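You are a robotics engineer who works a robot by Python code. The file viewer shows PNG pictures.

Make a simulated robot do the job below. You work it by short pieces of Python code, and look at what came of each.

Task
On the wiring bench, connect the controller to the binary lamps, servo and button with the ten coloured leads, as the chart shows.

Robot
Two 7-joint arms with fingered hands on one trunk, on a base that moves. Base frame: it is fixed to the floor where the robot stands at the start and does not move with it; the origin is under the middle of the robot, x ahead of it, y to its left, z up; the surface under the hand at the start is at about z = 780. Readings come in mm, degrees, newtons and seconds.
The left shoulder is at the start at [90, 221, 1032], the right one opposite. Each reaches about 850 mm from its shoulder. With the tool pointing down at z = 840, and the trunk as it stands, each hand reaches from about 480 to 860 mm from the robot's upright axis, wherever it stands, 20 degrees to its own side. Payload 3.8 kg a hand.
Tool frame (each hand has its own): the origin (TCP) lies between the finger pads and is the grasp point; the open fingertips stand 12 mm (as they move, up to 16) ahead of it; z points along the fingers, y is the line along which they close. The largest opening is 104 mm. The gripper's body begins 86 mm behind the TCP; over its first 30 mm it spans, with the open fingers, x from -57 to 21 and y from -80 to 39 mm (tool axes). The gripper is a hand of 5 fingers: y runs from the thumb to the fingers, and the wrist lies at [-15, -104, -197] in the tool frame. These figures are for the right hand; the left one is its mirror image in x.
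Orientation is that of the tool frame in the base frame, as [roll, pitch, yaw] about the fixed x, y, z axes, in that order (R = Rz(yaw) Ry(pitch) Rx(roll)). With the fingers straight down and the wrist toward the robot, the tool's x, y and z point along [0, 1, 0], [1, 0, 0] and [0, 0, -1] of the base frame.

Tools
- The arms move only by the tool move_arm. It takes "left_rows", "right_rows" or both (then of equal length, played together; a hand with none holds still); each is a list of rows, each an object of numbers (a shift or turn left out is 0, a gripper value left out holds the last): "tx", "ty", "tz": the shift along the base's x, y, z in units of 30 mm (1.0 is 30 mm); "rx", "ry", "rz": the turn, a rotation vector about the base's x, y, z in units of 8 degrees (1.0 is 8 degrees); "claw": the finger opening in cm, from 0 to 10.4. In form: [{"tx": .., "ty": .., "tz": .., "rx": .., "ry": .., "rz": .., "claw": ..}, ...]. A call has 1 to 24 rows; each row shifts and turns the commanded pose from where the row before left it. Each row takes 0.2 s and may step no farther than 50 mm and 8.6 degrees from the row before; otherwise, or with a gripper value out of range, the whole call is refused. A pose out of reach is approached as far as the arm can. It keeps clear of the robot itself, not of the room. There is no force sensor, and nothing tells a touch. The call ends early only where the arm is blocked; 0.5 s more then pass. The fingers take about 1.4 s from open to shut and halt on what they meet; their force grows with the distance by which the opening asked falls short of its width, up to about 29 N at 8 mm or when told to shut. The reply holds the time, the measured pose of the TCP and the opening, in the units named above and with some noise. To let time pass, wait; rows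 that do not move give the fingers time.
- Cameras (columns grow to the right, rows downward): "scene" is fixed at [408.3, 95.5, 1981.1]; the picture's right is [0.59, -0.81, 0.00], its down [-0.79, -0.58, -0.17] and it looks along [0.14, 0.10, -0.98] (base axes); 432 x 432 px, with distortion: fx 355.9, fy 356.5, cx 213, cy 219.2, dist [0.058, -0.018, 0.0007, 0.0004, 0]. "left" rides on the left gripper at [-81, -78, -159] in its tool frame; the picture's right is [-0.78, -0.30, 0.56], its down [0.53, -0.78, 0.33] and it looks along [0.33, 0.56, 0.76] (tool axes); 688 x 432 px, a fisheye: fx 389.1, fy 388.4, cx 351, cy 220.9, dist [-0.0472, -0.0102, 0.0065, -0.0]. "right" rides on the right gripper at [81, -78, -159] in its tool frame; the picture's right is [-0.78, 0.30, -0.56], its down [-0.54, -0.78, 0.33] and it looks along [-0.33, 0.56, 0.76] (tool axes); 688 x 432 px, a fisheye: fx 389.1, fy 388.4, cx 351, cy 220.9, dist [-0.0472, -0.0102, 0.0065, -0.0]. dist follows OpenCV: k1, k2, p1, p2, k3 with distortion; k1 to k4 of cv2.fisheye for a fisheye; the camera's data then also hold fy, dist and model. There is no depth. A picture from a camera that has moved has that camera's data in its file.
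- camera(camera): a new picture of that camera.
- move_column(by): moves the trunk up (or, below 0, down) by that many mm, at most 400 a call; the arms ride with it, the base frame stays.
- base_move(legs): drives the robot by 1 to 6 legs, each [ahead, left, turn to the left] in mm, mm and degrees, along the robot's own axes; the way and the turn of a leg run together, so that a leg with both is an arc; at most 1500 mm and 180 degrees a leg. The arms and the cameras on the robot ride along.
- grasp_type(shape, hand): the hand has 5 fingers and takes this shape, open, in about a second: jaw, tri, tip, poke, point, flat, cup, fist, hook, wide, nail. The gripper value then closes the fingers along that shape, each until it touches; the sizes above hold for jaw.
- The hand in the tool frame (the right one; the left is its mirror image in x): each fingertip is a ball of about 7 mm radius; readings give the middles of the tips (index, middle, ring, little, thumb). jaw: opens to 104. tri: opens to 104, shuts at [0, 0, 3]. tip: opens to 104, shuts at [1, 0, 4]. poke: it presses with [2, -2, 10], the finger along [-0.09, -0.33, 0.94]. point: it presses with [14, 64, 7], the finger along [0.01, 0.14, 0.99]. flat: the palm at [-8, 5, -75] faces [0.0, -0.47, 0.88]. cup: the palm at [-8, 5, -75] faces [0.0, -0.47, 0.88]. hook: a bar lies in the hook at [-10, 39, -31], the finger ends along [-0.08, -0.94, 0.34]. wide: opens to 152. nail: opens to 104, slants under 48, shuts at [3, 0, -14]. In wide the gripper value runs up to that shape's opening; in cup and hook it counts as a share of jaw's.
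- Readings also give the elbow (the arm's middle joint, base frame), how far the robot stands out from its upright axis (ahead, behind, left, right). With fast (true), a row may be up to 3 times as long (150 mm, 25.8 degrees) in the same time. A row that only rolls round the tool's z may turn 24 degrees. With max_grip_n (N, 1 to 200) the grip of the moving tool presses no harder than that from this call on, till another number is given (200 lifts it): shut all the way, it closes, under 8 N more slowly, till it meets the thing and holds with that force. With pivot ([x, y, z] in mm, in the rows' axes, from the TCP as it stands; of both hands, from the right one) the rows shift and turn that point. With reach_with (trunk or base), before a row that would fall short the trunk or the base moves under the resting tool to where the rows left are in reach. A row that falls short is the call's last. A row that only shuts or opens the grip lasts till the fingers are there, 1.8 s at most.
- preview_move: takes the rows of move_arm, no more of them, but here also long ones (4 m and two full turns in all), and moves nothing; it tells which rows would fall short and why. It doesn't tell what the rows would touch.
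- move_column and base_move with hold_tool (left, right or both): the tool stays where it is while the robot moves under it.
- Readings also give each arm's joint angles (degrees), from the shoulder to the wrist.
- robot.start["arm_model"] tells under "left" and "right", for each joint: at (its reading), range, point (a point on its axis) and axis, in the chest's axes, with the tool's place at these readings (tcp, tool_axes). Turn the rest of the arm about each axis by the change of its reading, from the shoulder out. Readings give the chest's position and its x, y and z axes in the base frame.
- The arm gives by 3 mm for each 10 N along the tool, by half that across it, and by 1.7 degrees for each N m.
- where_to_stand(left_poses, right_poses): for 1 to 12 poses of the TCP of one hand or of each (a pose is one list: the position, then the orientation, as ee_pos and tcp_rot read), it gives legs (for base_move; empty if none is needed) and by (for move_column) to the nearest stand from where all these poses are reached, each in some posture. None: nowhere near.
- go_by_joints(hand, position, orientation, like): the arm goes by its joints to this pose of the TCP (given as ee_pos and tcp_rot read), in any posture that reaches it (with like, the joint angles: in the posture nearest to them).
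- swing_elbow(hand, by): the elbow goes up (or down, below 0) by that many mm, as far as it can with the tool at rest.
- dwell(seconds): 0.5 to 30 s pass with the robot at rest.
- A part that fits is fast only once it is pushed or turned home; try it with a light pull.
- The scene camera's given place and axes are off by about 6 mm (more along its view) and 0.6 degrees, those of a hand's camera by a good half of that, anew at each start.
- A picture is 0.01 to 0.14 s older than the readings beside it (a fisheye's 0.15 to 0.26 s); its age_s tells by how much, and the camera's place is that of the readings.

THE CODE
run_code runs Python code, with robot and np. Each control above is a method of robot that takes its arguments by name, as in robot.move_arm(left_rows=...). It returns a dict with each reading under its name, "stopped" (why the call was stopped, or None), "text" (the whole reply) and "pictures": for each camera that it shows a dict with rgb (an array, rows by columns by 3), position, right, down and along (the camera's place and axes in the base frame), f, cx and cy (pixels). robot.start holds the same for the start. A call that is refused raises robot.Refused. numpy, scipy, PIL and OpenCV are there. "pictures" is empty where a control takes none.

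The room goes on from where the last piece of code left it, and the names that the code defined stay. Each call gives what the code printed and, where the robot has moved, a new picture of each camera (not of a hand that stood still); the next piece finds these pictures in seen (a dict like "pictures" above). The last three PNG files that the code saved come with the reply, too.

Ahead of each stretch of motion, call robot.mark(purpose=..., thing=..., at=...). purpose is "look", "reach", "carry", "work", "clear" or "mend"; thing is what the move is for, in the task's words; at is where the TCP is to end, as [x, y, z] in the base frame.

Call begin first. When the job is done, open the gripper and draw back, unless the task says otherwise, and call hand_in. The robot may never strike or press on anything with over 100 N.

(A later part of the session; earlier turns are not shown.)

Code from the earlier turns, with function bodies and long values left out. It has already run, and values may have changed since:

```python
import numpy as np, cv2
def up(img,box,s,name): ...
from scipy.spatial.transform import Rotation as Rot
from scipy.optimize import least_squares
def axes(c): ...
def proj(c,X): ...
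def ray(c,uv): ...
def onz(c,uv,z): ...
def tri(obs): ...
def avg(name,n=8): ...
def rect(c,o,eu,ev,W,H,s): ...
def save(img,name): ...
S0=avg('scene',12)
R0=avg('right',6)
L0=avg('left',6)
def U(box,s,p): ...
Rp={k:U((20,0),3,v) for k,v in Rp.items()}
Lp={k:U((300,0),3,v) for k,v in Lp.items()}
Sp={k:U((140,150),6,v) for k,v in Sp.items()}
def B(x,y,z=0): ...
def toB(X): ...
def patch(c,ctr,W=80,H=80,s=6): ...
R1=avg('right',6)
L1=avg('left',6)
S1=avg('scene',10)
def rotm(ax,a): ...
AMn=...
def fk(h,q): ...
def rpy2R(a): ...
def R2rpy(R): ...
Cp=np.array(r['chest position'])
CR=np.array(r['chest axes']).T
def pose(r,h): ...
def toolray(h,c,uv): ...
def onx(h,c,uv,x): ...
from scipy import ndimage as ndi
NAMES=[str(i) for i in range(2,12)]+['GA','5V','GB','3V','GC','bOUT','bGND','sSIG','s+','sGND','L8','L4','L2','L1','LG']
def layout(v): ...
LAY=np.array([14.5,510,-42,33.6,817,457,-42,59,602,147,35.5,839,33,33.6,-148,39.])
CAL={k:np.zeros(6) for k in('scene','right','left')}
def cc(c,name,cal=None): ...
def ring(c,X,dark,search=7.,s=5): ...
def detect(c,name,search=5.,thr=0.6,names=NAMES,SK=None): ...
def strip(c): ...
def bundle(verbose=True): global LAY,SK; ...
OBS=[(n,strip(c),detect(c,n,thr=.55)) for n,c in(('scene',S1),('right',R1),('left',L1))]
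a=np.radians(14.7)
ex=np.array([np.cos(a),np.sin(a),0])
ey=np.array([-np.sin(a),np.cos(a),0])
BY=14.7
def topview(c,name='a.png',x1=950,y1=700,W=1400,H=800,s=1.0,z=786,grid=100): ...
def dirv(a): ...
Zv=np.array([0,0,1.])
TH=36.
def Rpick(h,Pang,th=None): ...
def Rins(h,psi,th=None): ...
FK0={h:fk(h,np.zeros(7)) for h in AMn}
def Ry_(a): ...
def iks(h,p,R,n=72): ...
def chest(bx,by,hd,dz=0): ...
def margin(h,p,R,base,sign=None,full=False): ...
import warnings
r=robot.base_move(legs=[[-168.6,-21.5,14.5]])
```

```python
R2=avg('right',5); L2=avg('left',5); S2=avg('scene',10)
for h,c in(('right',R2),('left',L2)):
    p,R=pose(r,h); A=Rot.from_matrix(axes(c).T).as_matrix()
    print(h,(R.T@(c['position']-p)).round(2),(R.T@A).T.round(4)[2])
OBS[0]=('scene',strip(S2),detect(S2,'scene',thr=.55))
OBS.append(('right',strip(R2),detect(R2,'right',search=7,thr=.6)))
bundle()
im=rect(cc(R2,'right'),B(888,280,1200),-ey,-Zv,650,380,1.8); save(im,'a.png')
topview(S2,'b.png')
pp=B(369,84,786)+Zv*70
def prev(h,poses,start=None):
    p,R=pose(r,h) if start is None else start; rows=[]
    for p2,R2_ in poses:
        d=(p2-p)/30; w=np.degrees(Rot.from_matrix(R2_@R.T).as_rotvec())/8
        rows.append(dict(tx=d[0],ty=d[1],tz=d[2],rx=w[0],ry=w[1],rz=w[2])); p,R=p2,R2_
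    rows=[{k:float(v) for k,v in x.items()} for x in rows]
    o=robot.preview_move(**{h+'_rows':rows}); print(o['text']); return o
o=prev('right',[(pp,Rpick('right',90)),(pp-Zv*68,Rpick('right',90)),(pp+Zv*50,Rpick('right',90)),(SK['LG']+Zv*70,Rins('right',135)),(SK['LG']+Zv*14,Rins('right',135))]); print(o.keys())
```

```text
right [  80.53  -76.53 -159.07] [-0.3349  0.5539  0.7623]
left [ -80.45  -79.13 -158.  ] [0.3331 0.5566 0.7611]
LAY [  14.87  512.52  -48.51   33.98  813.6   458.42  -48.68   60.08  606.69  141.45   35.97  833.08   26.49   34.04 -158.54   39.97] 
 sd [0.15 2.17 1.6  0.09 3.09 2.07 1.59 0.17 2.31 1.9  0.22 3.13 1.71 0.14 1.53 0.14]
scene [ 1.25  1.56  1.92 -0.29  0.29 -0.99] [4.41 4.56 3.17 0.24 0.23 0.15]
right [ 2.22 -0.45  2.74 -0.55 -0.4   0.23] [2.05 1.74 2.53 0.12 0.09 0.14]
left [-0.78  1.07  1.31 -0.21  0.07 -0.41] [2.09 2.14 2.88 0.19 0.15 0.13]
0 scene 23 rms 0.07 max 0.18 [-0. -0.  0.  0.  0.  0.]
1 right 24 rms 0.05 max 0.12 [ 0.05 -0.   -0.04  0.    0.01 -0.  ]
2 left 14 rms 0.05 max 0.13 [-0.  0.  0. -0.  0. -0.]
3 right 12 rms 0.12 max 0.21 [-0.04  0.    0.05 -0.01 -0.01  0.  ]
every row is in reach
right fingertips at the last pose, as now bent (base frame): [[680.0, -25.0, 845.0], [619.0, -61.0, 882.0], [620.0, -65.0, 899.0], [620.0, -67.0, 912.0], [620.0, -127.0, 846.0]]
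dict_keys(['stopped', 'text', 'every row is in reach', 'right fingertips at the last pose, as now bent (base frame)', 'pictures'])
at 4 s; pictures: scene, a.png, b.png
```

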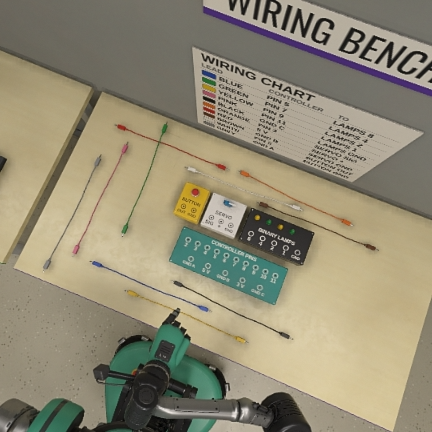

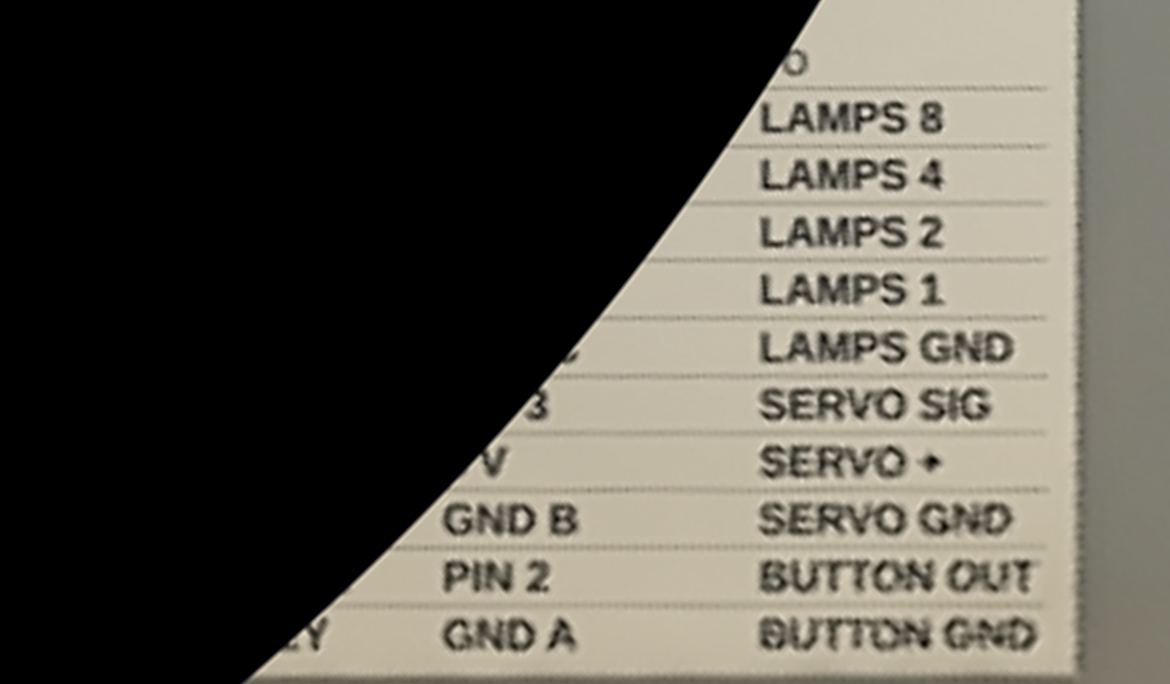

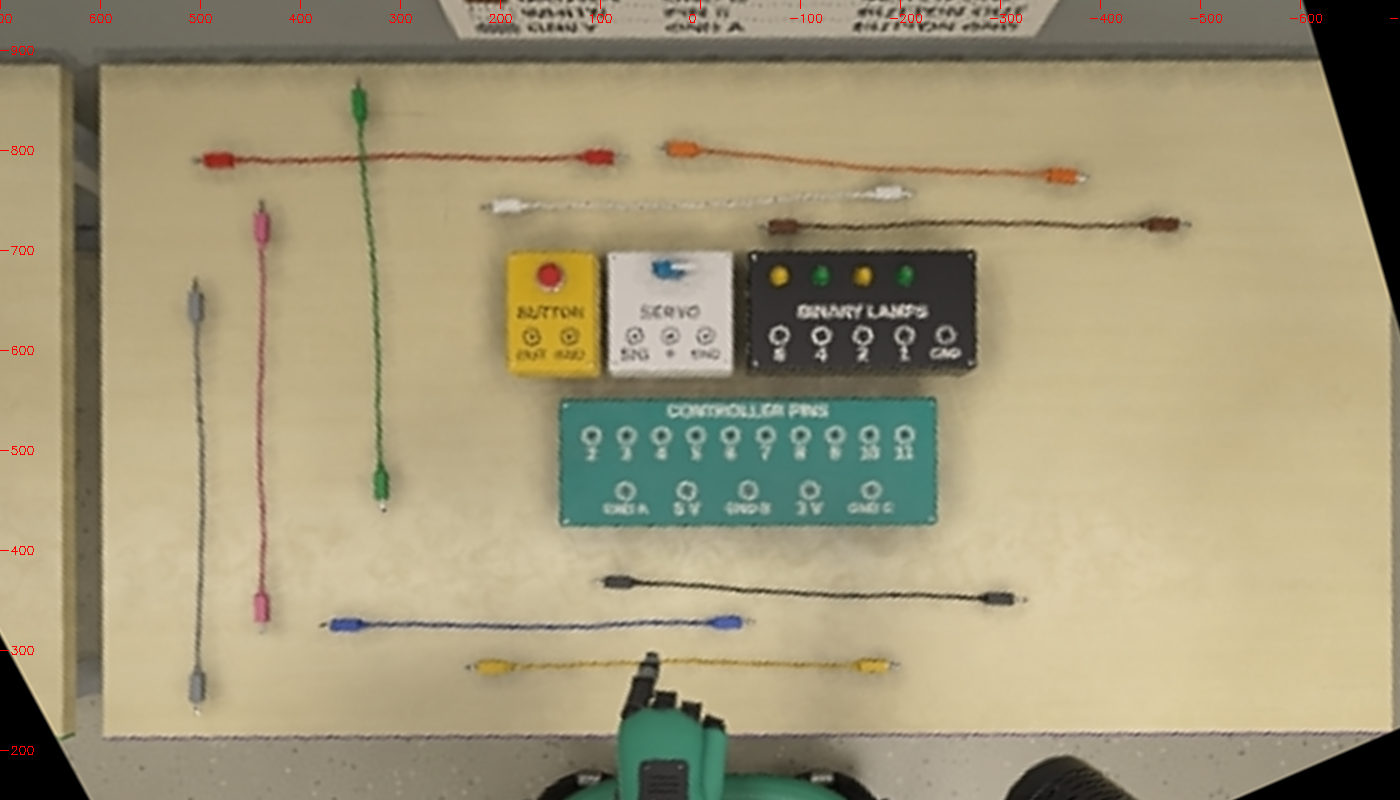

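```python
from scipy.spatial.transform import Slerp, RotationSpline
from scipy.interpolate import CubicSpline, PchipInterpolator
def ortho(A): return Rot.from_matrix(A).as_matrix()
_r=np.array([[-0.7757,0.2975,-0.5567],[-0.5355,-0.7765,0.3320],[-0.3338,0.5555,0.7616]]).T
_l=np.diag([-1,1,1.])@_r@np.diag([-1,1,1.])
MOUNT={'right':(np.array([81,-78,-159.]),ortho(_r)),'left':(np.array([-81,-78,-159.]),ortho(_l))}
def campose(c,h):
    A=ortho(axes(c).T); R=A@MOUNT[h][1].T; return c['position']-R@MOUNT[h][0],R
def cam_at(h,p,R,like=None):
    c=dict(like or strip(R2)); c['position']=p+R@MOUNT[h][0]; c['right'],c['down'],c['along']=(R@MOUNT[h][1]).T; return c
def now(h): return campose(robot.camera(camera=h)['pictures'][h],h)
def ang(Ra,Rb): return np.degrees(Rot.from_matrix(Ra@Rb.T).magnitude())
def mkpath(start,wps,v=42.,w=7.8,ease=True,nmin=1):
    "smooth path through way points; returns list of poses, one per row"
    Ps=[start[0]]+[x[0] for x in wps]; Rs=[start[1]]+[x[1] for x in wps]
    d=[max(np.linalg.norm(Ps[i+1]-Ps[i])/v,ang(Rs[i+1],Rs[i])/w,1e-3) for i in range(len(wps))]
    t=np.r_[0,np.cumsum(d)]; tt=np.linspace(0,t[-1],400)
    P=PchipInterpolator(t,toB(np.array(Ps)))(tt) if len(t)>2 else np.array([np.interp(tt,t,toB(np.array(Ps))[:,k]) for k in range(3)]).T
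    P=P[:,:1]*ex+P[:,1:2]*ey+P[:,2:]*Zv
    RR=Slerp(t,Rot.from_matrix(np.array(Rs)))(tt)
    ds=np.maximum(np.linalg.norm(np.diff(P,axis=0),axis=1)/v,np.degrees((RR[1:]*RR[:-1].inv()).magnitude())/w); s=np.r_[0,np.cumsum(ds+1e-9)]
    L=s[-1]
    if ease and L>1.5:
        n=int(np.ceil(L+1.2)); wt=np.ones(n); wt[0]=.5; wt[-1]=.3
    else: n=max(int(np.ceil(L)),1); wt=np.ones(n)
    if n<nmin: n=nmin; wt=np.ones(n)
    sk=np.cumsum(wt)/wt.sum()*L; tk=np.clip(np.interp(sk,s,tt),0,t[-1])
    Pk=np.array([np.interp(tk,tt,P[:,k]) for k in range(3)]).T; Rk=Slerp(t,Rot.from_matrix(np.array(Rs)))(tk).as_matrix()
    return list(zip(Pk,Rk))
def torows(start,path,claw=None):
    p,R=start; rows=[]
    for i,(p2,Rb) in enumerate(path):
        d=(p2-p)/30; w=np.degrees(Rot.from_matrix(Rb@R.T).as_rotvec())/8
        x=dict(tx=d[0],ty=d[1],tz=d[2],rx=w[0],ry=w[1],rz=w[2])
        if claw is not None:
            cl=claw[i] if hasattr(claw,'__len__') else claw
            if cl is not None: x['claw']=cl/10
        rows.append({k:round(float(v),5) for k,v in x.items()}); p,R=p2,Rb
    return rows
CMD={h:now(h) for h in('left','right')}
def brief(h):
    p,R=now(h); e=p-CMD[h][0]; er=np.degrees(Rot.from_matrix(R@CMD[h][1].T).as_rotvec())
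    ft=np.array(r[h+'_fingertips'])
    print('t',r['clock'],'stopped',r['stopped'],'|',h,'tcpB',toB(p).round(1),'-cmd',toB(e).round(1),toB(er).round(2),'read-cam',toB(np.array(r[h+'_ee_pos'])-p).round(1),'open',r[h+'_opening'],'idx',ft[0],'th',ft[4],'\n  q',r[h+'_joint angles'],'elbow',toB(r[h+'_elbow']).round(0),'chest z',r['chest position'][2])
def play(h,path,claw=None,quiet=False,**kw):
    global r
    rows=torows(CMD[h],path,claw); n=len(rows); k=int(np.ceil(n/24)); m=int(np.ceil(n/k))
    for i in range(0,n,m):
        r=robot.move_arm(**{h+'_rows':rows[i:i+m]},**kw); CMD[h]=path[min(i+m,n)-1]
        if r['stopped'] or 'short' in r['text']:
            print('!!',r['text']); CMD[h]=now(h); return False
    if not quiet: brief(h)
    return True
def go(h,wps,claw=None,v=42.,w=7.8,nmin=1,quiet=False,**kw): return play(h,mkpath(CMD[h],wps,v,w,nmin=nmin),claw,quiet,**kw)
def prev(h,poses):
    o=robot.preview_move(**{h+'_rows':torows(CMD[h],poses)}); print(o['text'].split('\n'+h+' fingertips')[0]); return o
def mark(purpose,thing,p): robot.mark(purpose=purpose,thing=thing,at=[float(round(x,1)) for x in p])
for h in CMD: print(h,toB(CMD[h][0]),R2rpy(CMD[h][1]))
h='right'
seq=[(pp,Rpick(h,90)),(pp-Zv*68,Rpick(h,90)),(pp+Zv*50,Rpick(h,90)),(SK['LG']+Zv*70,Rins(h,135)),(SK['LG']+Zv*14,Rins(h,135)),(SK['LG']+Zv*100,Rins(h,135)),
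 (B(330,-250,860),Rpick(h,180)),(B(330,-250,786),Rpick(h,180)),(B(330,-250,860),Rpick(h,180)),(SK['GC']+Zv*70,Rins(h,160)),(SK['GC']+Zv*14,Rins(h,160)),(SK['GC']+Zv*100,Rins(h,160)),(B(285,212,860),Rpick(h,90)),(B(285,212,786),Rpick(h,90)),(B(285,212,900),Rpick(h,90)),(SK['L2']+Zv*70,Rins(h,135))]
o=prev(h,seq)
for sg in(1,-1):
  for p,R in seq[1:2]+seq[4:5]+seq[7:8]+seq[10:11]+seq[13:14]:
    m,q,el=margin(h,p,R,(-170,0,0),sg,True); print(sg,int(m),q.round(0),toB(el).round(0))
```

```text
left [ 183.75649874  491.953936   1095.14351654] [179.91060066   0.05549619 104.62220482]
right [ 259.63737105   35.93507998 1050.88282416] [179.87208155   0.00586012 104.47681686]
right hand would fall short: row 7, 8, 9, 10 (row 7: joint 3, 7 at its end (1 is at the shoulder); short by 263.0 mm and 91.0 degrees; another posture of the arm reaches the last pose; with reach_with the robot looks for a place from which the rows are in reach)
1 21 [ 104.   32. -103.  111. -143.   46.  -64.] [ 181. -353. 1015.]
1 15 [ 124.   35. -126.   81. -143.   36. -156.] [ 166. -368. 1091.]
1 21 [ 113.   43. -122.   62.  -27.   93.  109.] [ 151. -401. 1045.]
1 16 [  54.   53.  -44.  118. -147.   48.  150.] [  53. -443.  895.]
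1 21 [ 125.   -0. -120.  108. -142.   49.  -27.] [ 201. -195. 1111.]
-1 32 [ 114.   30. -113.  111.   37.  -41.  125.] [ 186. -342. 1055.]
-1 63 [ 94.  41. -82.  81.  29. -48.  -3.] [ 155. -390.  987.]
-1 18 [ 107.   45. -109.   62.  144.  -96.  -67.] [ 145. -408. 1024.]
-1 25 [ 121.   59. -120.  118.   21.  -33.   15.] [  89. -459. 1061.]
-1 33 [ 88.  10. -92. 108.  26. -68. 119.] [ 197. -245.  941.]
at 4 s; pictures: scene
```

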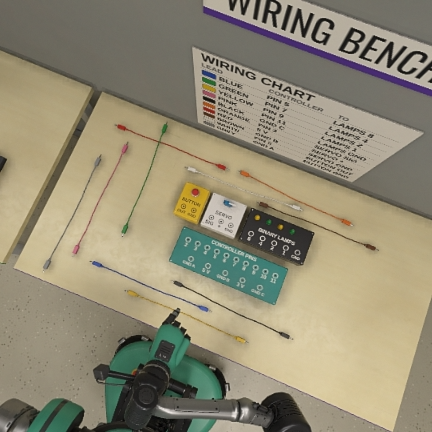

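```python
def spheres(h,w=20):
    g=w/2+7
    S=[(1,g,3,7),(2,g+6,-12,7.5),(4,max(36,g+12),-28,9),(7,38,-50,10),(9,33,-72,14),(0,-g,3,7),(0,-g-3,-14,9),(0,-g/2-17,-30,11),(0,-29,-48,15),(2,-25,-70,19),(3,-23,-90,22),
       (-10,36,-25,8.5),(-10,11,-19,7.5),(-28,33,-29,8.5),(-26,8,-28,7.5),(-43,26,-38,8),(-39,3,-39,7),(-46,15,-72,12),(-28,25,-70,14),(-10,30,-70,14),(-17,0,-95,36),(-15,-35,-115,40),(-15,-71,-153,45),(-15,-104,-197,48),(-15,-135,-235,35),(88,-88,-172,27),(45,-80,-165,12)]
    S=np.array(S,float)
    if h=='left': S[:,0]*=-1
    return S
ZT=776.
def boxes():
    zc,zd=LAY[4],LAY[11]
    return {'ctrl':((427,-232,700),(548,137,zc)),'lamps':((572,-268,700),(688,-48,zd)),'servo':((572,-34,700),(688,88,zd)),'btn':((572,97,700),(688,186,zd)),'leds':((652,-210,700),(680,-68,zd+18)),'srv':((655,5,700),(685,50,zd+25)),'knob':((650,128,700),(680,156,zd+15)),'table':((212,-700,700),(888,600,ZT)),'wall':((886,-2000,0),(1000,2000,2000))}
PLUGGED={}
def clear(h,p,R,w=20,skip=(),tips=True):
    S=spheres(h,w)
    C=toB(p+S[:,:3]@R.T); bx=boxes()
    for n in PLUGGED:
        if n not in skip: s=toB(SK[n]); bx['plug'+n]=(s-[7,7,0],s+[7,7,36])
    out=[]
    for n,(lo,hi) in bx.items():
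        lo=np.array(lo,float);hi=np.array(hi,float); q=np.maximum(lo-C,C-hi); d=np.linalg.norm(np.maximum(q,0),axis=1)+np.minimum(q.max(1),0)-S[:,3]
        if not tips: d[[0,5]]=999
        i=d.argmin(); out.append((round(float(d[i]),1),n,int(i)))
    return sorted(out)[:3]
def pathclear(h,path,w=20,skip=()): return min((clear(h,p,R,w,skip)[0]+(i,) for i,(p,R) in enumerate(path)))
def chestnow(): return np.array(r['chest position']),np.array(r['chest axes']).T
def basenow():
    x,y,hd=r['robot x, y, heading']; b=toB(np.array([x,y,0.])); return (b[0],b[1],hd-BY)
def jpath(h,q0,q1,n=20):
    cp,cr=chestnow(); o=[]
    for t in np.linspace(0,1,n):
        p,R,_,_=fk(h,np.array(q0)*(1-t)+np.array(q1)*t); o.append((cr@p+cp,cr@R))
    return o
for z in(880,930):
    tp=B(369,84,z); m,q,el=margin(h,tp,Rpick(h,90),basenow(),-1,True); print(m,q.round(0))
    J=jpath(h,r['right_joint angles'],q); print(pathclear(h,J,100)); print(np.array([toB(x[0]) for x in J[::2]]).round(0))
print(clear(h,B(369,84,ZT+10),Rpick(h,90),tips=False), clear(h,SK['LG']+Zv*14,Rins(h,135)))
```

```text
29.83423992584646 [ 130.   30. -115.  114.   56.  -40.  119.]
(57.8, 'ctrl', 0, 19)
[[ 259.   37. 1051.]
 [ 212.   92. 1017.]
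 [ 162.  137. 1008.]
 [ 132.  173. 1020.]
 [ 133.  200. 1039.]
 [ 163.  217. 1050.]
 [ 212.  220. 1042.]
 [ 267.  205. 1015.]
 [ 320.  172.  971.]
 [ 359.  118.  912.]]
30.535661410882625 [ 136.   31. -112.  113.   67.  -41.  113.]
(107.8, 'ctrl', 0, 19)
[[ 259.   37. 1051.]
 [ 207.   92. 1021.]
 [ 154.  136. 1017.]
 [ 122.  173. 1038.]
 [ 123.  201. 1066.]
 [ 157.  219. 1084.]
 [ 211.  221. 1083.]
 [ 271.  206. 1059.]
 [ 325.  170. 1017.]
 [ 362.  116.  961.]]
[(7.5, 'table', 15), (13.0, 'ctrl', 2), (155.0, 'servo', 3)] [(4.4, 'lamps', 0), (26.3, 'leds', 11), (38.6, 'ctrl', 25)]
at 4 s; pictures: none, as the robot has not moved
```

```python
tp=B(366,82,885); Rk=Rpick(h,87)
mark('reach','black lead, first plug',B(368,82,785))
r=robot.go_by_joints(hand='right',position=[float(x) for x in tp],orientation=[float(x) for x in R2rpy(Rk)],like=[115,32,-105,113,45,-45,122])
CMD[h]=(tp,Rk); brief(h)
R3=avg('right',4); OBS.append(('right',strip(R3),detect(R3,'right',search=7,thr=.6))); print(OBS[-1][2].keys())
```

```text
t 8.3 stopped None | right tcpB [365.7  82.8 883.4] -cmd [-0.3  0.8 -1.6] [ 0.18  0.05 -0.09] read-cam [ 1.8 -1.9 -0.1] open 103.8 idx [ 0.3 57.9  1.4] th [  0.6 -60.1   2.1] 
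  q [116.1, 33.4, -99.6, 115.9, 51.8, -52.7, 114.7] elbow [ 175. -358. 1074.] chest z 1045.2
dict_keys(['2', '8', '9', '10', '11', 'GC', 'bOUT', 'bGND', 'sSIG', 's+', 'sGND', 'L8', 'L4', 'L2', 'L1', 'LG'])
at 8 s; pictures: scene, right
```

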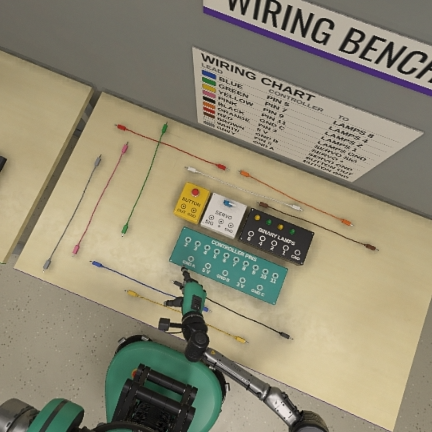

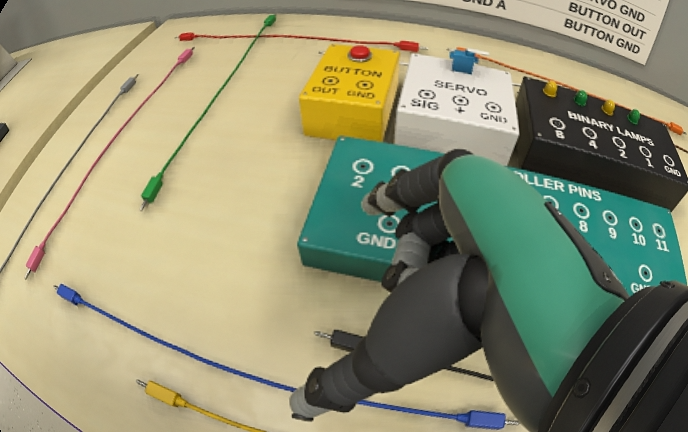

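```python
def bundle(verbose=True,last=6):
    global LAY,SK
    def res(x):
        S=layout(x[:16]); cal={'scene':x[16:22],'right':x[22:28],'left':x[28:34]}; o=[]
        for i,(nm,c,d) in enumerate(OBS):
            e=x[34+6*i:40+6*i]
            k=cc(c,nm,cal[nm]+(e if nm!='scene' else 0)); ns=list(d)
            o.append(((proj(k,np.array([S[n] for n in ns]))-np.array([d[n] for n in ns]))/0.12).ravel())
            o.append(e/np.array([.4,.4,.4,.08,.08,.08]))
        o.append(cal['scene']/[5,5,10,.5,.5,.5])
        for h in('right','left'): o.append(cal[h]/[2.5,2.5,4,.3,.3,.3])
        o.append((x[[3,7,10,13,15]]-[34,60,36,34,40])/0.03)
        return np.concatenate(o)
    x0=np.r_[LAY,CAL['scene'],CAL['right'],CAL['left'],np.zeros(6*len(OBS))]
    s=least_squares(res,x0,loss='soft_l1',f_scale=1.5,x_scale='jac'); x=s.x
    LAY=x[:16].copy(); CAL['scene'],CAL['right'],CAL['left']=x[16:22].copy(),x[22:28].copy(),x[28:34].copy(); SK=layout(LAY)
    if verbose:
        sd=np.sqrt(np.diag(np.linalg.inv(s.jac.T@s.jac)))
        print('LAY',LAY.round(2),'\n sd',sd[:16].round(2)); 
        for i,k in enumerate(('scene','right','left')): print(k,CAL[k].round(2),sd[16+6*i:22+6*i].round(2))
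        for i,(nm,c,d) in enumerate(OBS):
            if i<len(OBS)-last: continue
            e=x[34+6*i:40+6*i]; k=cc(c,nm,CAL[nm]+(e if nm!='scene' else 0)); er=np.array([proj(k,SK[n])-d[n] for n in d]); print(i,nm,len(d),'rms',np.sqrt((er**2).mean()).round(2),'max',np.abs(er).max().round(2),e.round(2))
bundle()
def pnp(c,name,d=None,sig=(1.5,.3)):
    "camera refined on the rings it sees"
    d=d or detect(c,name,search=5,thr=.65)
    if len(d)<3: return cc(c,name),np.zeros(6),0
    ns=list(d); X=np.array([SK[n] for n in ns]); uv=np.array([d[n] for n in ns])
    f=lambda e:np.r_[((proj(cc(c,name,CAL[name]+e),X)-uv)/.15).ravel(),e[:3]/sig[0],e[3:]/sig[1]]
    s=least_squares(f,np.zeros(6),loss='cauchy'); return cc(c,name,CAL[name]+s.x),s.x,len(d)
PL,PW,PIN,PR=28.,12.,14.,1.9
def plugpts(C,R):
    "C: body middle, R columns: pin axis, side, up"
    box=np.array([[a*PL/2,b*PW/2,c*PW/2] for a in(-1,1) for b in(-1,1) for c in(-1,1)])
    return C+box@R.T, C+R[:,0]*PL/2, C+R[:,0]*(PL/2+PIN)
EDG=[(0,1),(0,2),(1,3),(2,3),(4,5),(4,6),(5,7),(6,7),(0,4),(1,5),(2,6),(3,7)]
def Rflat(P): a=dirv(P); return np.array([a,np.cross(Zv,a),Zv]).T
def crop(k,X,half=30,size=480,plugs=(),pts=(),gain=1.0,gamma=1.0):
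    "zoom round the point X, half width in mm; overlay plug wire frames"
    uv=proj(k,X); hp=half*k['f']/np.linalg.norm(X-k['position']); s=size/(2*hp)
    M=np.array([[s,0,size/2-s*uv[0]],[0,s,size/2-s*uv[1]]])
    src=k['rgb'] if gamma==1 else (255*(k['rgb']/255.)**gamma).astype(np.uint8)
    im=cv2.warpAffine(src,M,(size,size),flags=cv2.INTER_CUBIC); T=lambda Y:tuple(int(round(t*16)) for t in (proj(k,Y)*s+M[:,2]))
    for C,R in plugs:
        b,p0,p1=plugpts(C,R)
        for i,j in EDG: cv2.line(im,T(b[i]),T(b[j]),(0,255,255),1,cv2.LINE_AA,4)
        cv2.line(im,T(p0),T(p1),(255,0,255),1,cv2.LINE_AA,4); cv2.circle(im,T(p1),32,(255,0,255),1,cv2.LINE_AA,4)
    for Y in pts: cv2.circle(im,T(Y),48,(255,0,0),1,cv2.LINE_AA,4)
    crop.M=M; return im
V=[pnp(R1,'right')[0],pnp(R2,'right')[0],pnp(R3,'right')[0],cc(L2,'left'),cc(L1,'left')]
def mosaic(ims,n=3,name='a.png'):
    ims=list(ims)
    while len(ims)%n: ims.append(np.zeros_like(ims[0]))
    save(np.vstack([np.hstack(ims[i:i+n]) for i in range(0,len(ims),n)]),name)
zc=782
mosaic([crop(k,B(368,82,zc),plugs=[(B(368,82,zc),Rflat(87))]) for k in V[:3]]+[crop(k,B(328,-29,zc),plugs=[(B(328,-29,zc),Rflat(-90))]) for k in V[:3]])
```

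```text
LAY [  14.84  514.08  -45.78   33.99  815.27  459.9   -45.83   60.01  608.11  144.22   36.    835.35   29.29   34.01 -155.79   40.  ] 
 sd [0.14 1.95 1.33 0.02 1.13 1.94 1.33 0.03 1.95 1.36 0.03 1.19 1.34 0.03 1.34 0.03]
scene [-0.09  1.59  0.25 -0.16  0.28 -0.96] [4.21 4.43 1.51 0.23 0.21 0.15]
right [ 0.39 -1.25  0.72 -0.33 -0.24  0.39] [1.07 1.74 1.25 0.11 0.09 0.12]
left [-2.94  2.32  0.48 -0.05 -0.11 -0.4 ] [1.54 1.79 1.64 0.15 0.15 0.15]
0 scene 23 rms 0.07 max 0.18 [ 0.  0. -0.  0. -0.  0.]
1 right 24 rms 0.05 max 0.13 [ 0.13  0.16 -0.27  0.02 -0.03  0.  ]
2 left 14 rms 0.05 max 0.13 [-0.06  0.05  0.   -0.   -0.01 -0.02]
3 right 12 rms 0.12 max 0.19 [-0.19 -0.19  0.99 -0.   -0.03 -0.03]
4 right 16 rms 0.05 max 0.13 [ 0.06 -0.01 -0.29 -0.05  0.05  0.05]
at 8 s; pictures: a.png
```

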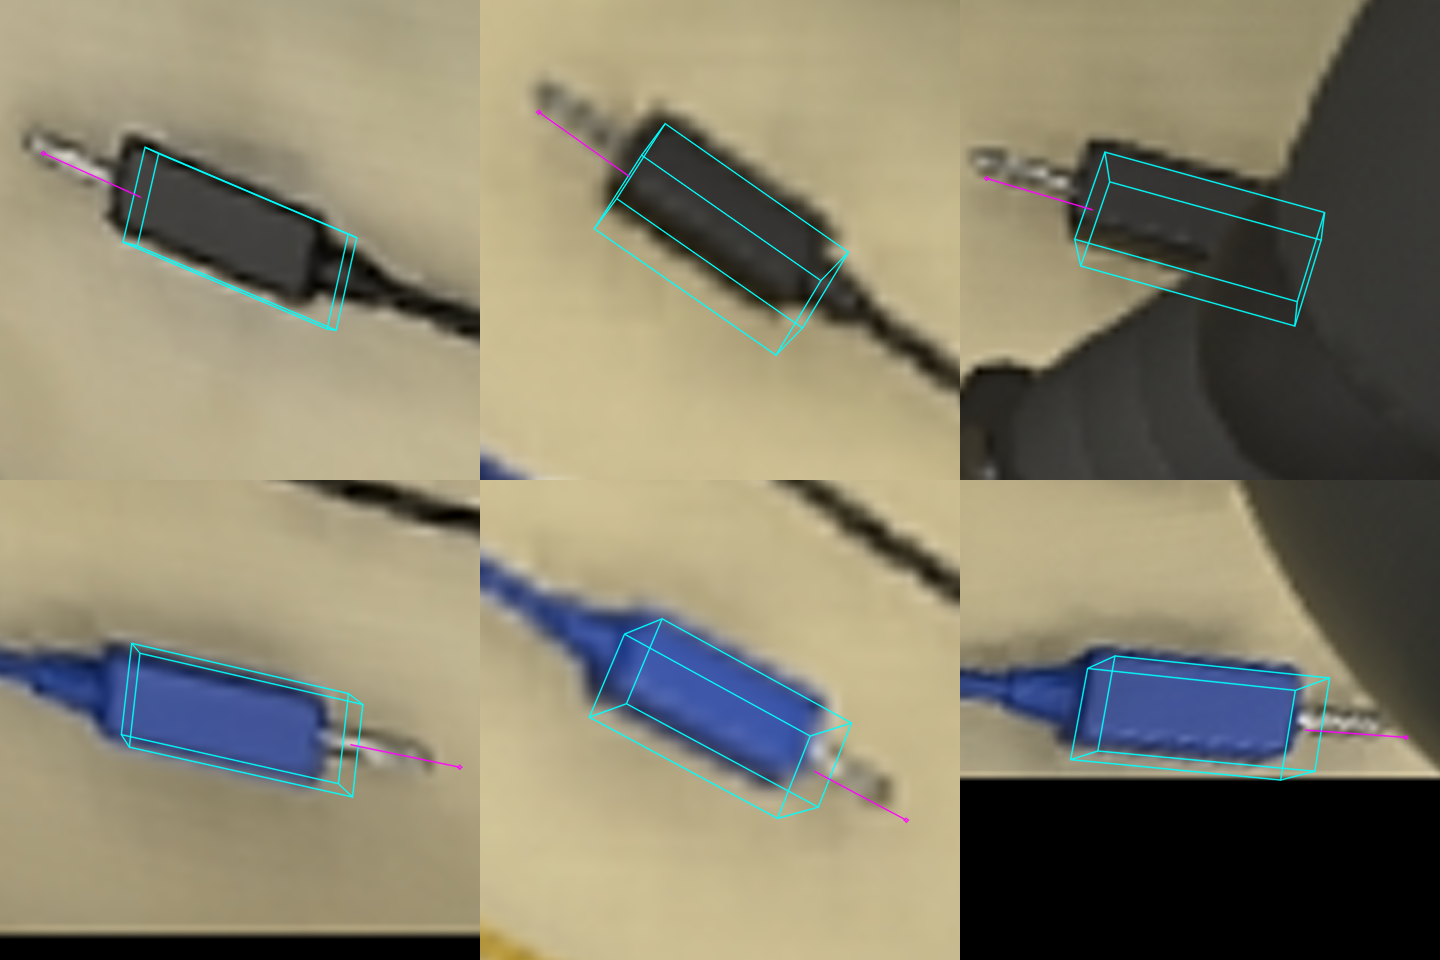

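```python
from scipy.spatial import ConvexHull
DIM=np.array([27.,12.,12.]); RND=1.0
SG=np.array([[a,b,c] for a in(-1,1) for b in(-1,1) for c in(-1,1)],float)
def samp(img,uv): return np.stack([ndi.map_coordinates(img[...,k].astype(np.float32),[uv[...,1],uv[...,0]],order=1,mode='nearest') for k in range(3)],-1)
def edgemeas(k,C,R,dim,rng=2.5,occ=None):
    loc=SG*(dim/2-RND); uv=proj(k,C+loc@R.T); hull=ConvexHull(uv).vertices; sc=np.linalg.norm(proj(k,C+k['right'])-proj(k,C)); out=[]
    ax=proj(k,np.array([C-R[:,0]*(dim[0]/2+14),C+R[:,0]*(dim[0]/2+PIN)])); ad=(ax[1]-ax[0])/np.linalg.norm(ax[1]-ax[0]); cen=proj(k,C)
    H,W=k['rgb'].shape[:2]; x0,y0=int(max(cen[0]-90,0)),int(max(cen[1]-90,0)); img=k['rgb'][y0:y0+180,x0:x0+180].astype(np.float32)
    for a,b in zip(hull,np.roll(hull,-1)):
        e=uv[b]-uv[a]; L=np.linalg.norm(e)
        if L<2.5: continue
        n=np.array([e[1],-e[0]])/L
        if n@(uv[a]-cen)<0: n=-n
        for t in np.linspace(.1,.9,max(int(L/1.3),2)):
            p=uv[a]+e*t+n*RND*sc; da=(p-cen)@ad; dl=abs(np.cross(ad,p-cen))/sc
            if dl<(2.7 if da>0 else 4.5): continue
            if not(4<p[0]<W-4 and 4<p[1]<H-4): continue
            X=C+R@(loc[a]*(1-t)+loc[b]*t)
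            if occ is not None and occ(p): continue
            ss=np.arange(-rng*sc-1.5,rng*sc+1.5,.25); pr=samp(img,p+ss[:,None]*n-[x0,y0])
            g=np.linalg.norm(ndi.gaussian_filter1d(pr,2.5,axis=0,order=1),axis=1)*4; g2=g*np.exp(-.5*(ss/(rng*sc*1.2))**2); i=g2[3:-3].argmax()+3
            if g[i]<6: continue
            while 1<i<len(g)-2 and max(g[i-1],g[i+1])>g[i]: i+=1 if g[i+1]>g[i-1] else -1
            den=g[i-1]-2*g[i]+g[i+1]; o=ss[i]+(.125*(g[i-1]-g[i+1])/den if den<0 else 0)
            out.append((SG[a]*(1-t)+SG[b]*t,n,p+n*o,sc))
    return out
def fitplug(views,par,x0,prior=None,it=(3,2,1.2,1.0),occs=None):
    "par(x)->C,R,dim"
    x=np.array(x0,float)
    for rng in it:
        C,R,dim=par(x); ms=[edgemeas(k,C,R,dim,rng,occs[i] if occs else None) for i,k in enumerate(views)]
        ms=[[np.array(z) for z in zip(*m)] if m else None for m in ms]
        def f(x):
            C,R,dim=par(x); o=[]
            for k,m in zip(views,ms):
                if m is None: continue
                o.append((((proj(k,C+(m[0]*(dim/2-RND))@R.T)-m[2])*m[1]).sum(1)+RND*m[3])/.35)
            if prior is not None: o.append(prior(x))
            return np.concatenate(o)
        s=least_squares(f,x,loss='cauchy'); x=s.x
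    sd=np.sqrt(np.diag(np.linalg.pinv(s.jac.T@s.jac))); fitplug.ms=ms
    return x,sd,float(np.median(np.abs(s.fun))*.35),len(s.fun)
def plugpts(C,R):
    return C+(SG*DIM/2)@R.T, C+R[:,0]*DIM[0]/2, C+R[:,0]*(DIM[0]/2+PIN)
par=lambda x:(B(x[0],x[1],x[2]),Rflat(x[3]),x[4:7])
res=[]
for x0,vs in(([329,-26,784,-90],V[:3]),([369,84,784,87],V[:2]),([327,355,784,90],V[1:]),([467,319,784,181],V[1:]),([285,208,784,92],V[1:4])):
    x,sd,e,n=fitplug(vs,par,x0+[27,12,11]); print(x.round(2),sd.round(2),round(e,2),n); res.append(x)
DIM=res[0][4:7]
mosaic([crop(k,par(res[j])[0],plugs=[par(res[j])[:2]]) for j in(1,0) for k in V[:3]])
```

```text
[328.57 -24.76 786.61 -89.83  27.53  11.93  10.6 ] [0.06 0.21 0.31 0.42 0.38 0.19 1.08] 0.15 118
[369.17  84.61 786.02  87.48  28.21  12.62   8.61] [0.08 0.2  0.28 0.54 0.4  0.17 0.58] 0.1 76
[326.75 358.16 784.56  90.25  27.1   12.23  12.69] [0.1  0.23 0.29 0.69 0.45 0.2  0.58] 0.3 145
[467.16 323.1  784.79 183.47  27.95  11.2   12.  ] [0.21 0.13 0.19 0.6  0.4  0.25 0.36] 0.19 137
[284.9  211.46 784.83  90.15  27.82  12.67  10.75] [0.05 0.16 0.31 0.41 0.39 0.1  0.76] 0.17 132
at 8 s; pictures: a.png
```

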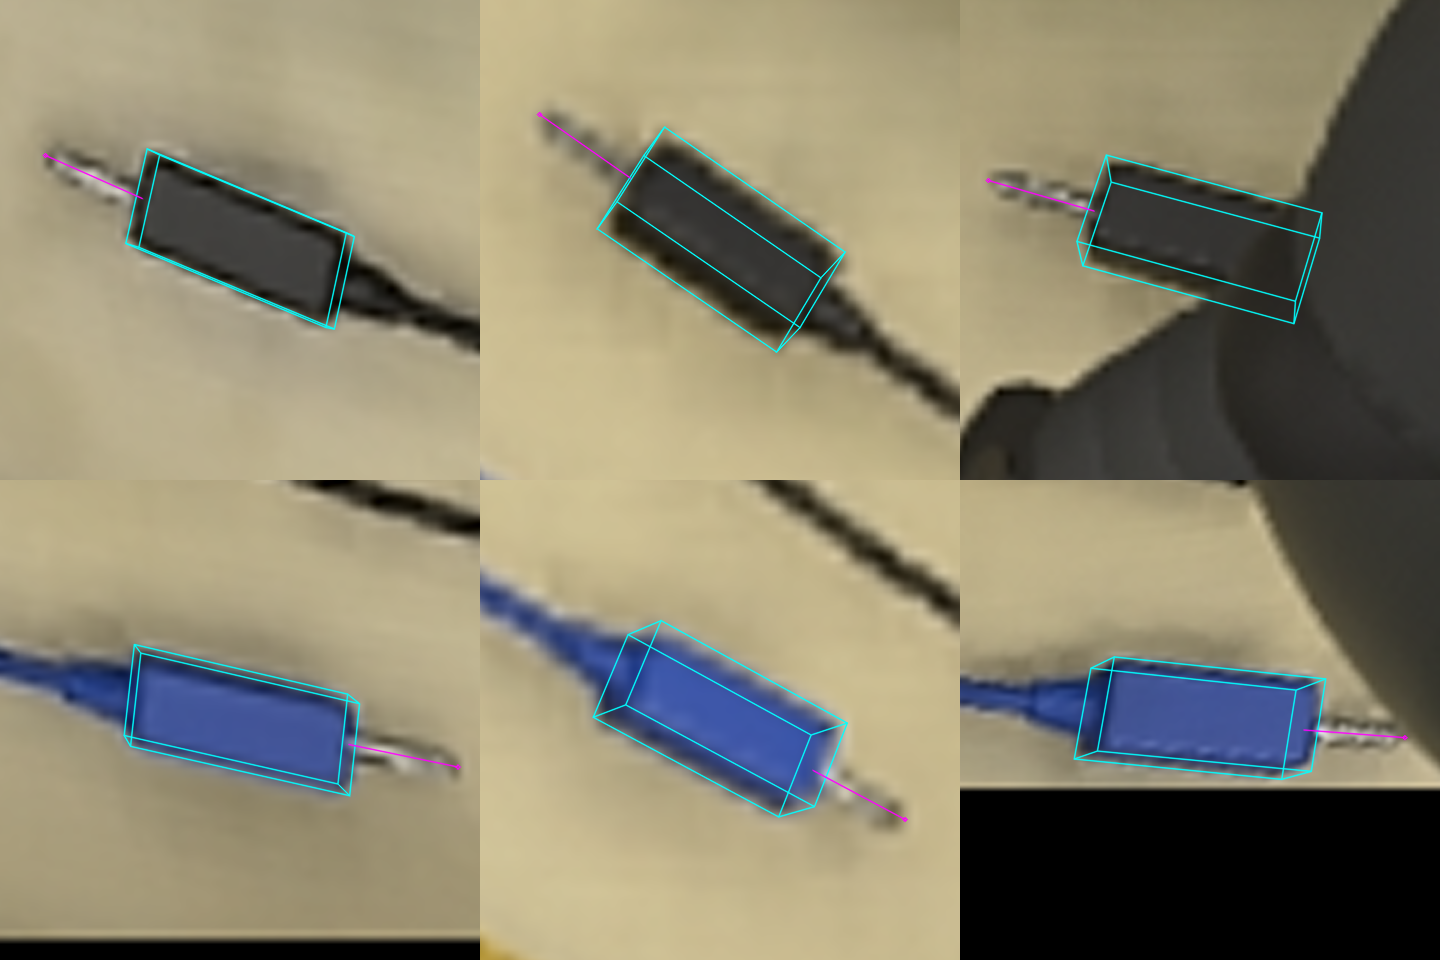

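```python
DIM=np.array([28.,12.,12.]); RND=1.5; ZT=780.; ZP=785.8; PIN=13.5
C=B(369.2,84.6,ZP); Pa=87.5; Rk=Rpick(h,Pa)
TIP=np.array([0.6,0,3.0])
tp=C+Zv*22-Rk@TIP
path=mkpath(CMD[h],[(tp,Rk)],v=18,nmin=6); play(h,path,claw=24)
R4=avg('right',4); k4=pnp(R4,'right'); print(k4[1:]); k4=k4[0]; print(r['right_fingertips'])
p,R=campose(R4,h); ft=np.array(r['right_fingertips'])
mosaic([crop(k4,C+Zv*12,45,800,plugs=[(C,Rflat(Pa))],pts=[p+R@ft[0],p+R@ft[4]],gamma=.7)],1)
```

```text
t 10.1 stopped None | right tcpB [368.7  82.3 809.4] -cmd [-0.4 -0.  -0.5] [-0.02  0.03 -0.17] read-cam [ 2.6 -0.9  0.7] open 23.5 idx [ 0.7 11.7  1.8] th [  0.7 -14.8   1.5] 
  q [107.9, 32.5, -103.7, 113.7, 39.5, -48.8, 118.8] elbow [ 183. -353. 1032.] chest z 1042.5
(array([ 0.55328951, -0.58310168,  0.8548665 , -0.01441514, -0.1535201 , -0.12051069]), 21)
[[0.7, 11.7, 1.8], [-8.2, -3.6, -47.9], [-25.3, -7.6, -56.0], [-36.1, -7.8, -62.0], [0.7, -14.8, 1.5]]
at 10 s; pictures: scene, right, a.png
```

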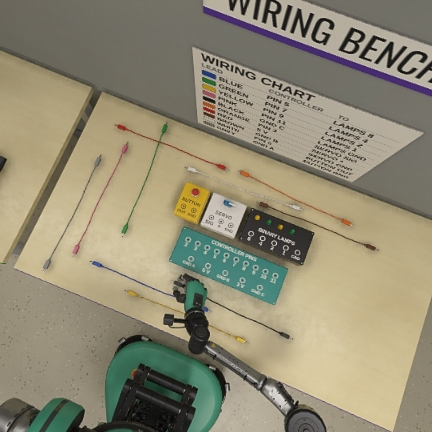

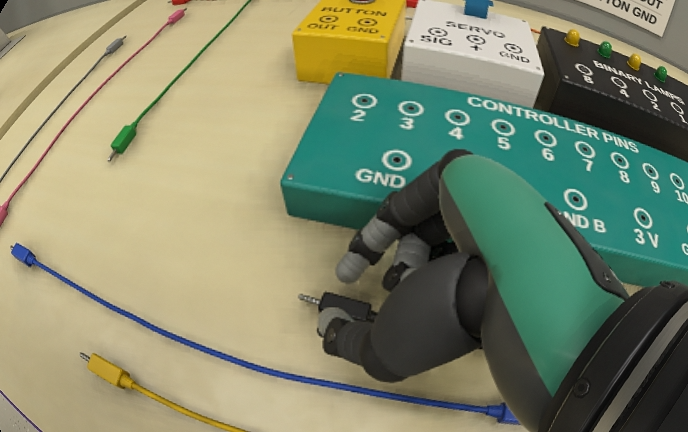

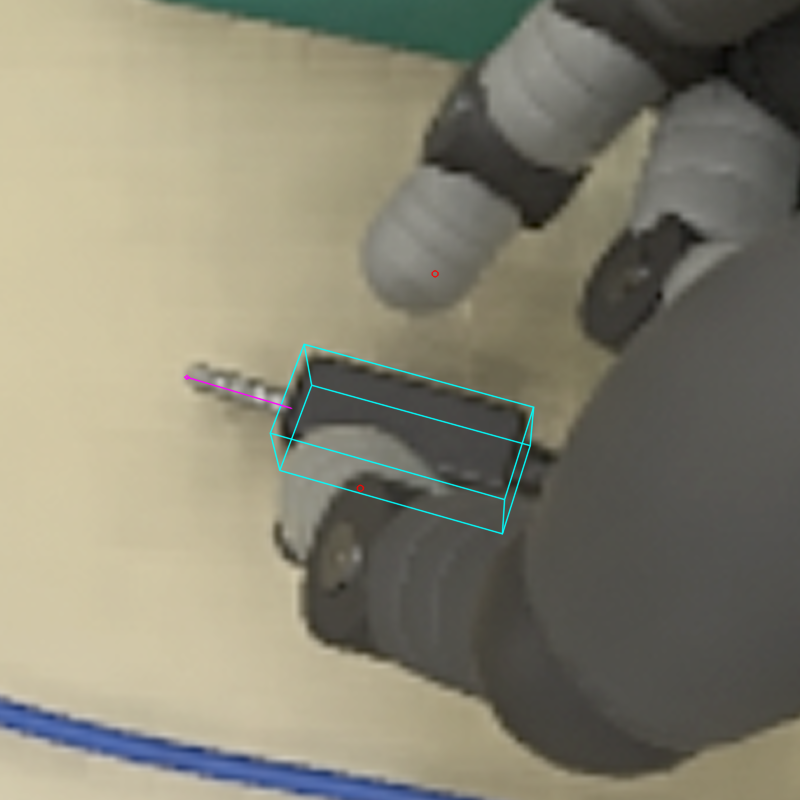

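```python
OBS.append(('right',strip(R4),detect(R4,'right',thr=.65)))
tp=C+Zv*14-Rk@TIP
play(h,mkpath(CMD[h],[(tp,Rk)],v=4,nmin=3),claw=33)
R5=avg('right',4); k4=pnp(R5,'right')[0]; print(r['right_fingertips'])
p,R=campose(R5,h); ft=np.array(r['right_fingertips'])
mosaic([crop(k4,C+Zv*12,45,800,plugs=[(C,Rflat(Pa))],pts=[p+R@ft[0],p+R@ft[4]],gamma=.7)],1)
```

```text
t 11.8 stopped None | right tcpB [369.1  81.5 800.9] -cmd [-0.  -0.8 -1. ] [ 0.1   0.03 -0.05] read-cam [1.3 0.1 1.3] open 35.2 idx [ 0.7 22.9  4.5] th [ -0.5 -24.9   3.1] 
  q [107.6, 32.2, -104.7, 113.5, 38.1, -48.3, 119.9] elbow [ 184. -354. 1029.] chest z 1042.3
[[0.7, 22.9, 4.5], [-9.0, -4.1, -46.6], [-24.6, -6.9, -54.7], [-37.4, -7.9, -61.6], [-0.5, -24.9, 3.1]]
at 12 s; pictures: scene, right, a.png
```

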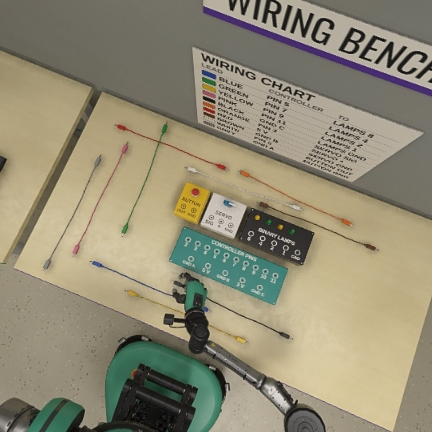

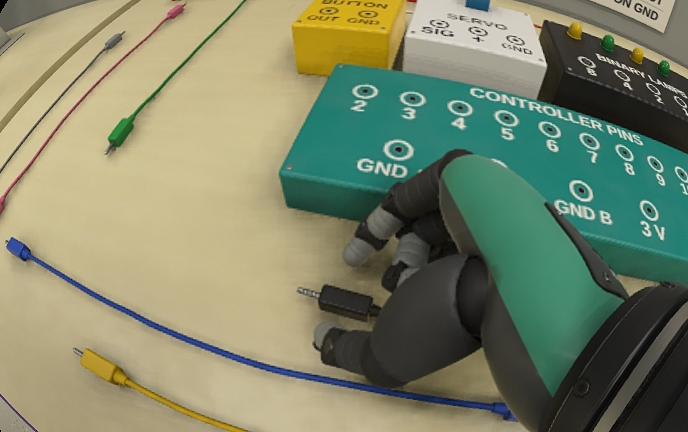

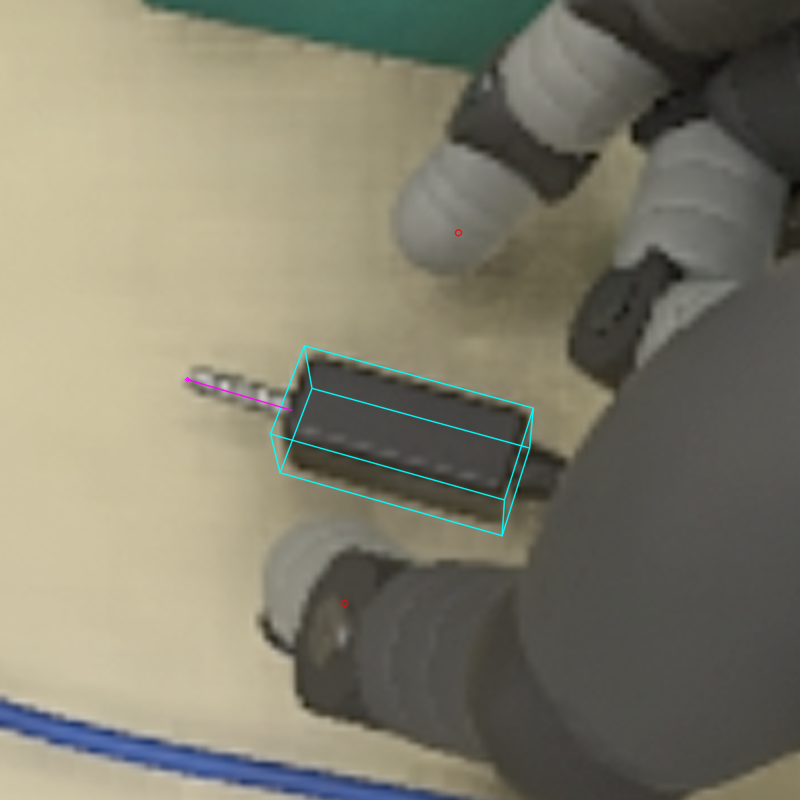

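```python
def uncrop(p,M=None): M=crop.M if M is None else M; return (np.array(p,float)-M[:,2])/M[0,0]
TIPOBS=[('right',np.array([0.7,22.9,3.8]),uncrop((448,219))),('right',np.array([0.2,-24.9,3.1]),uncrop((331,587)))]
OBS.append(('right',strip(R5),detect(R5,'right',thr=.65)))
LIKE={'right':strip(R2),'left':strip(L2)}
def toolcam(h,cal=None,rgb=None):
    c=cam_at(h,np.zeros(3),np.eye(3),LIKE[h]); c=cc(c,h,cal)
    if rgb is not None: c['rgb']=rgb
    return c
def bundle(verbose=True,last=6):
    global LAY,SK
    n=len(OBS)
    def res(x):
        S=layout(x[:16]); cal={'scene':x[16:22],'right':x[22:28],'left':x[28:34]}; o=[]
        for i,(nm,c,d) in enumerate(OBS):
            e=x[34+6*i:40+6*i]
            k=cc(c,nm,cal[nm]+(e if nm!='scene' else 0)); ns=list(d)
            o.append(((proj(k,np.array([S[n] for n in ns]))-np.array([d[n] for n in ns]))/0.12).ravel())
            o.append(e/np.array([.5,.5,.5,.1,.1,.1]))
        o.append(cal['scene']/[5,5,10,.5,.5,.5])
        for h in('right','left'): o.append(cal[h]/[2.5,2.5,4,.3,.3,.3])
        for h,X,uv in TIPOBS: o.append((proj(toolcam(h,cal[h]),X)-uv)/1.0)
        o.append((x[[3,7,10,13,15]]-[34,60,36,34,40])/0.03)
        return np.concatenate(o)
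    x0=np.r_[LAY,CAL['scene'],CAL['right'],CAL['left'],np.zeros(6*len(OBS))]
    s=least_squares(res,x0,loss='soft_l1',f_scale=1.5,x_scale='jac'); x=s.x
    LAY=x[:16].copy(); CAL['scene'],CAL['right'],CAL['left']=x[16:22].copy(),x[22:28].copy(),x[28:34].copy(); SK=layout(LAY)
    if verbose:
        sd=np.sqrt(np.diag(np.linalg.inv(s.jac.T@s.jac)))
        print('LAY',LAY.round(2),'\n sd',sd[:16].round(2)); 
        for i,k in enumerate(('scene','right','left')): print(k,CAL[k].round(2),sd[16+6*i:22+6*i].round(2))
        for i,(nm,c,d) in enumerate(OBS):
            if i<len(OBS)-last: continue
            e=x[34+6*i:40+6*i]; k=cc(c,nm,CAL[nm]+(e if nm!='scene' else 0)); er=np.array([proj(k,SK[n])-d[n] for n in d]); print(i,nm,len(d),'rms',np.sqrt((er**2).mean()).round(2),'max',np.abs(er).max().round(2),e.round(2))
        print([ (proj(toolcam(h),X)-uv).round(1) for h,X,uv in TIPOBS])
bundle()
V=[pnp(c,'right')[0] for c in(R1,R2,R5)]
par=lambda x:(B(x[0],x[1],x[2]),Rflat(x[3]),DIM)
print(fitplug(V,par,[369,84,786,87]))
V=[pnp(c,'right')[0] for c in(R1,R2,R3)]
print(fitplug(V,par,[328,-25,786,-90]))
k5=pnp(R5,'right')[0]; print(pnp(R5,'right')[1])
```

```text
LAY [  14.75  512.74  -45.64   33.98  814.43  458.61  -45.75   60.    606.79  144.39   35.99  834.32   29.41   34.03 -155.64   40.  ] 
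 sd [0.14 0.64 0.98 0.02 0.95 0.62 0.97 0.03 0.65 1.   0.03 0.97 0.98 0.03 0.98 0.03]
scene [ 0.19  2.05  1.12 -0.22  0.28 -0.88] [4.2  4.49 1.42 0.22 0.21 0.14]
right [ 0.41 -0.48  1.1  -0.44 -0.27  0.4 ] [0.43 0.49 1.   0.08 0.08 0.12]
left [-2.33  2.14  0.9  -0.08 -0.   -0.31] [1.12 1.17 1.4  0.15 0.14 0.15]
1 right 24 rms 0.06 max 0.15 [ 0.21  0.29 -0.17  0.01 -0.03  0.01]
2 left 14 rms 0.05 max 0.15 [-0.08  0.07  0.01 -0.01 -0.   -0.03]
3 right 12 rms 0.12 max 0.19 [-0.26 -0.25  0.84  0.01 -0.04 -0.01]
4 right 16 rms 0.05 max 0.14 [ 0.15  0.1  -0.8  -0.05  0.11  0.13]
5 right 21 rms 0.05 max 0.12 [ 0.64 -0.21  0.3   0.01 -0.1  -0.05]
6 right 18 rms 0.05 max 0.11 [-1.06  0.   -0.07 -0.01  0.03 -0.02]
[array([ 0.8, -0.1]), array([-0.6,  0.2])]
(array([368.3079893 ,  83.86109218, 784.83075201,  87.29974808]), array([0.11265098, 0.12306481, 0.28331654, 0.43171229]), 0.3518908032900887, 161)
(array([327.13590784, -24.8871248 , 786.10588981, -89.88728097]), array([0.05370691, 0.16417928, 0.30320542, 0.41769175]), 0.14019376410622053, 113)
[-1.10268601 -0.01619023 -0.0589459  -0.01580933  0.03467331 -0.02371076]
at 12 s; pictures: none, as the robot has not moved
```

```python
def truepose(k,h):
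    t=toolcam(h); At=axes(t).T; R=ortho(axes(k).T@At.T); return k['position']-R@t['position'],R
def corr(h,k,p,R):
    "commanded pose that should bring the true pose to p,R"
    pt,Rt=truepose(k,h); return CMD[h][0]+(p-pt), R@Rt.T@CMD[h][1]
ZP=785.3; ZT=779.3
x,sd,e,n=fitplug([k5],lambda x:(B(x[0],x[1],ZP),Rflat(x[2]),DIM),[368.3,83.9,87.3]); print(x,sd,e,n)
C=B(x[0],x[1],ZP); Pa=x[2]; Rk=Rpick(h,Pa); TIP=np.array([0.5,-0.8,3.2])
print(toB(truepose(k5,h)[0]-CMD[h][0]))
tgt=corr(h,k5,C+Zv*2.0-Rk@TIP,Rk)
go(h,[tgt],v=5,nmin=3)
def grip(h,w,**kw):
    global r
    r=robot.move_arm(**{h+'_rows':[{'claw':w/10}]},**kw); brief(h)
grip(h,0)
R6=avg('right',4); k6=pnp(R6,'right')[0]; p,R=truepose(k6,h); ft=np.array(r['right_fingertips']); print(toB(p+R@ft[0]),toB(p+R@ft[4]))
mosaic([crop(k6,C+Zv*2,35,800,plugs=[(C,Rflat(Pa))],pts=[p+R@ft[0],p+R@ft[4]],gamma=.7)],1)
```

```text
[368.22361347  83.71941888  87.15795832] [0.05715305 0.10536929 0.52000822] 0.4534644467800142 85
[-0.36197706  0.0760397  -0.98437165]
t 12.8 stopped None | right tcpB [367.2  80.8 790.4] -cmd [-2.1 -0.5 -0.2] [ 0.08  0.12 -0.18] read-cam [ 1.5 -1.7  1.7] open 35.1 idx [ 0.7 22.9  4.5] th [  0.7 -24.2   2.3] 
  q [106.0, 32.1, -104.8, 113.3, 35.9, -48.6, 121.0] elbow [ 182. -355. 1021.] chest z 1042.4
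t 14.0 stopped None | right tcpB [367.2  81.6 790.2] -cmd [-2.1  0.3 -0.4] [ 0.11  0.1  -0.07] read-cam [2.  0.1 1.6] open 18.8 idx [ 1.1 10.1  1.6] th [  0.7 -10.7   0.4] 
  q [105.9, 32.1, -104.9, 113.3, 35.8, -48.6, 121.0] elbow [ 182. -355. 1021.] chest z 1042.3
[377.11768009  82.51378023 789.83447621] [356.29301286  82.58254218 790.5884699 ]
at 14 s; pictures: scene, right, a.png
```

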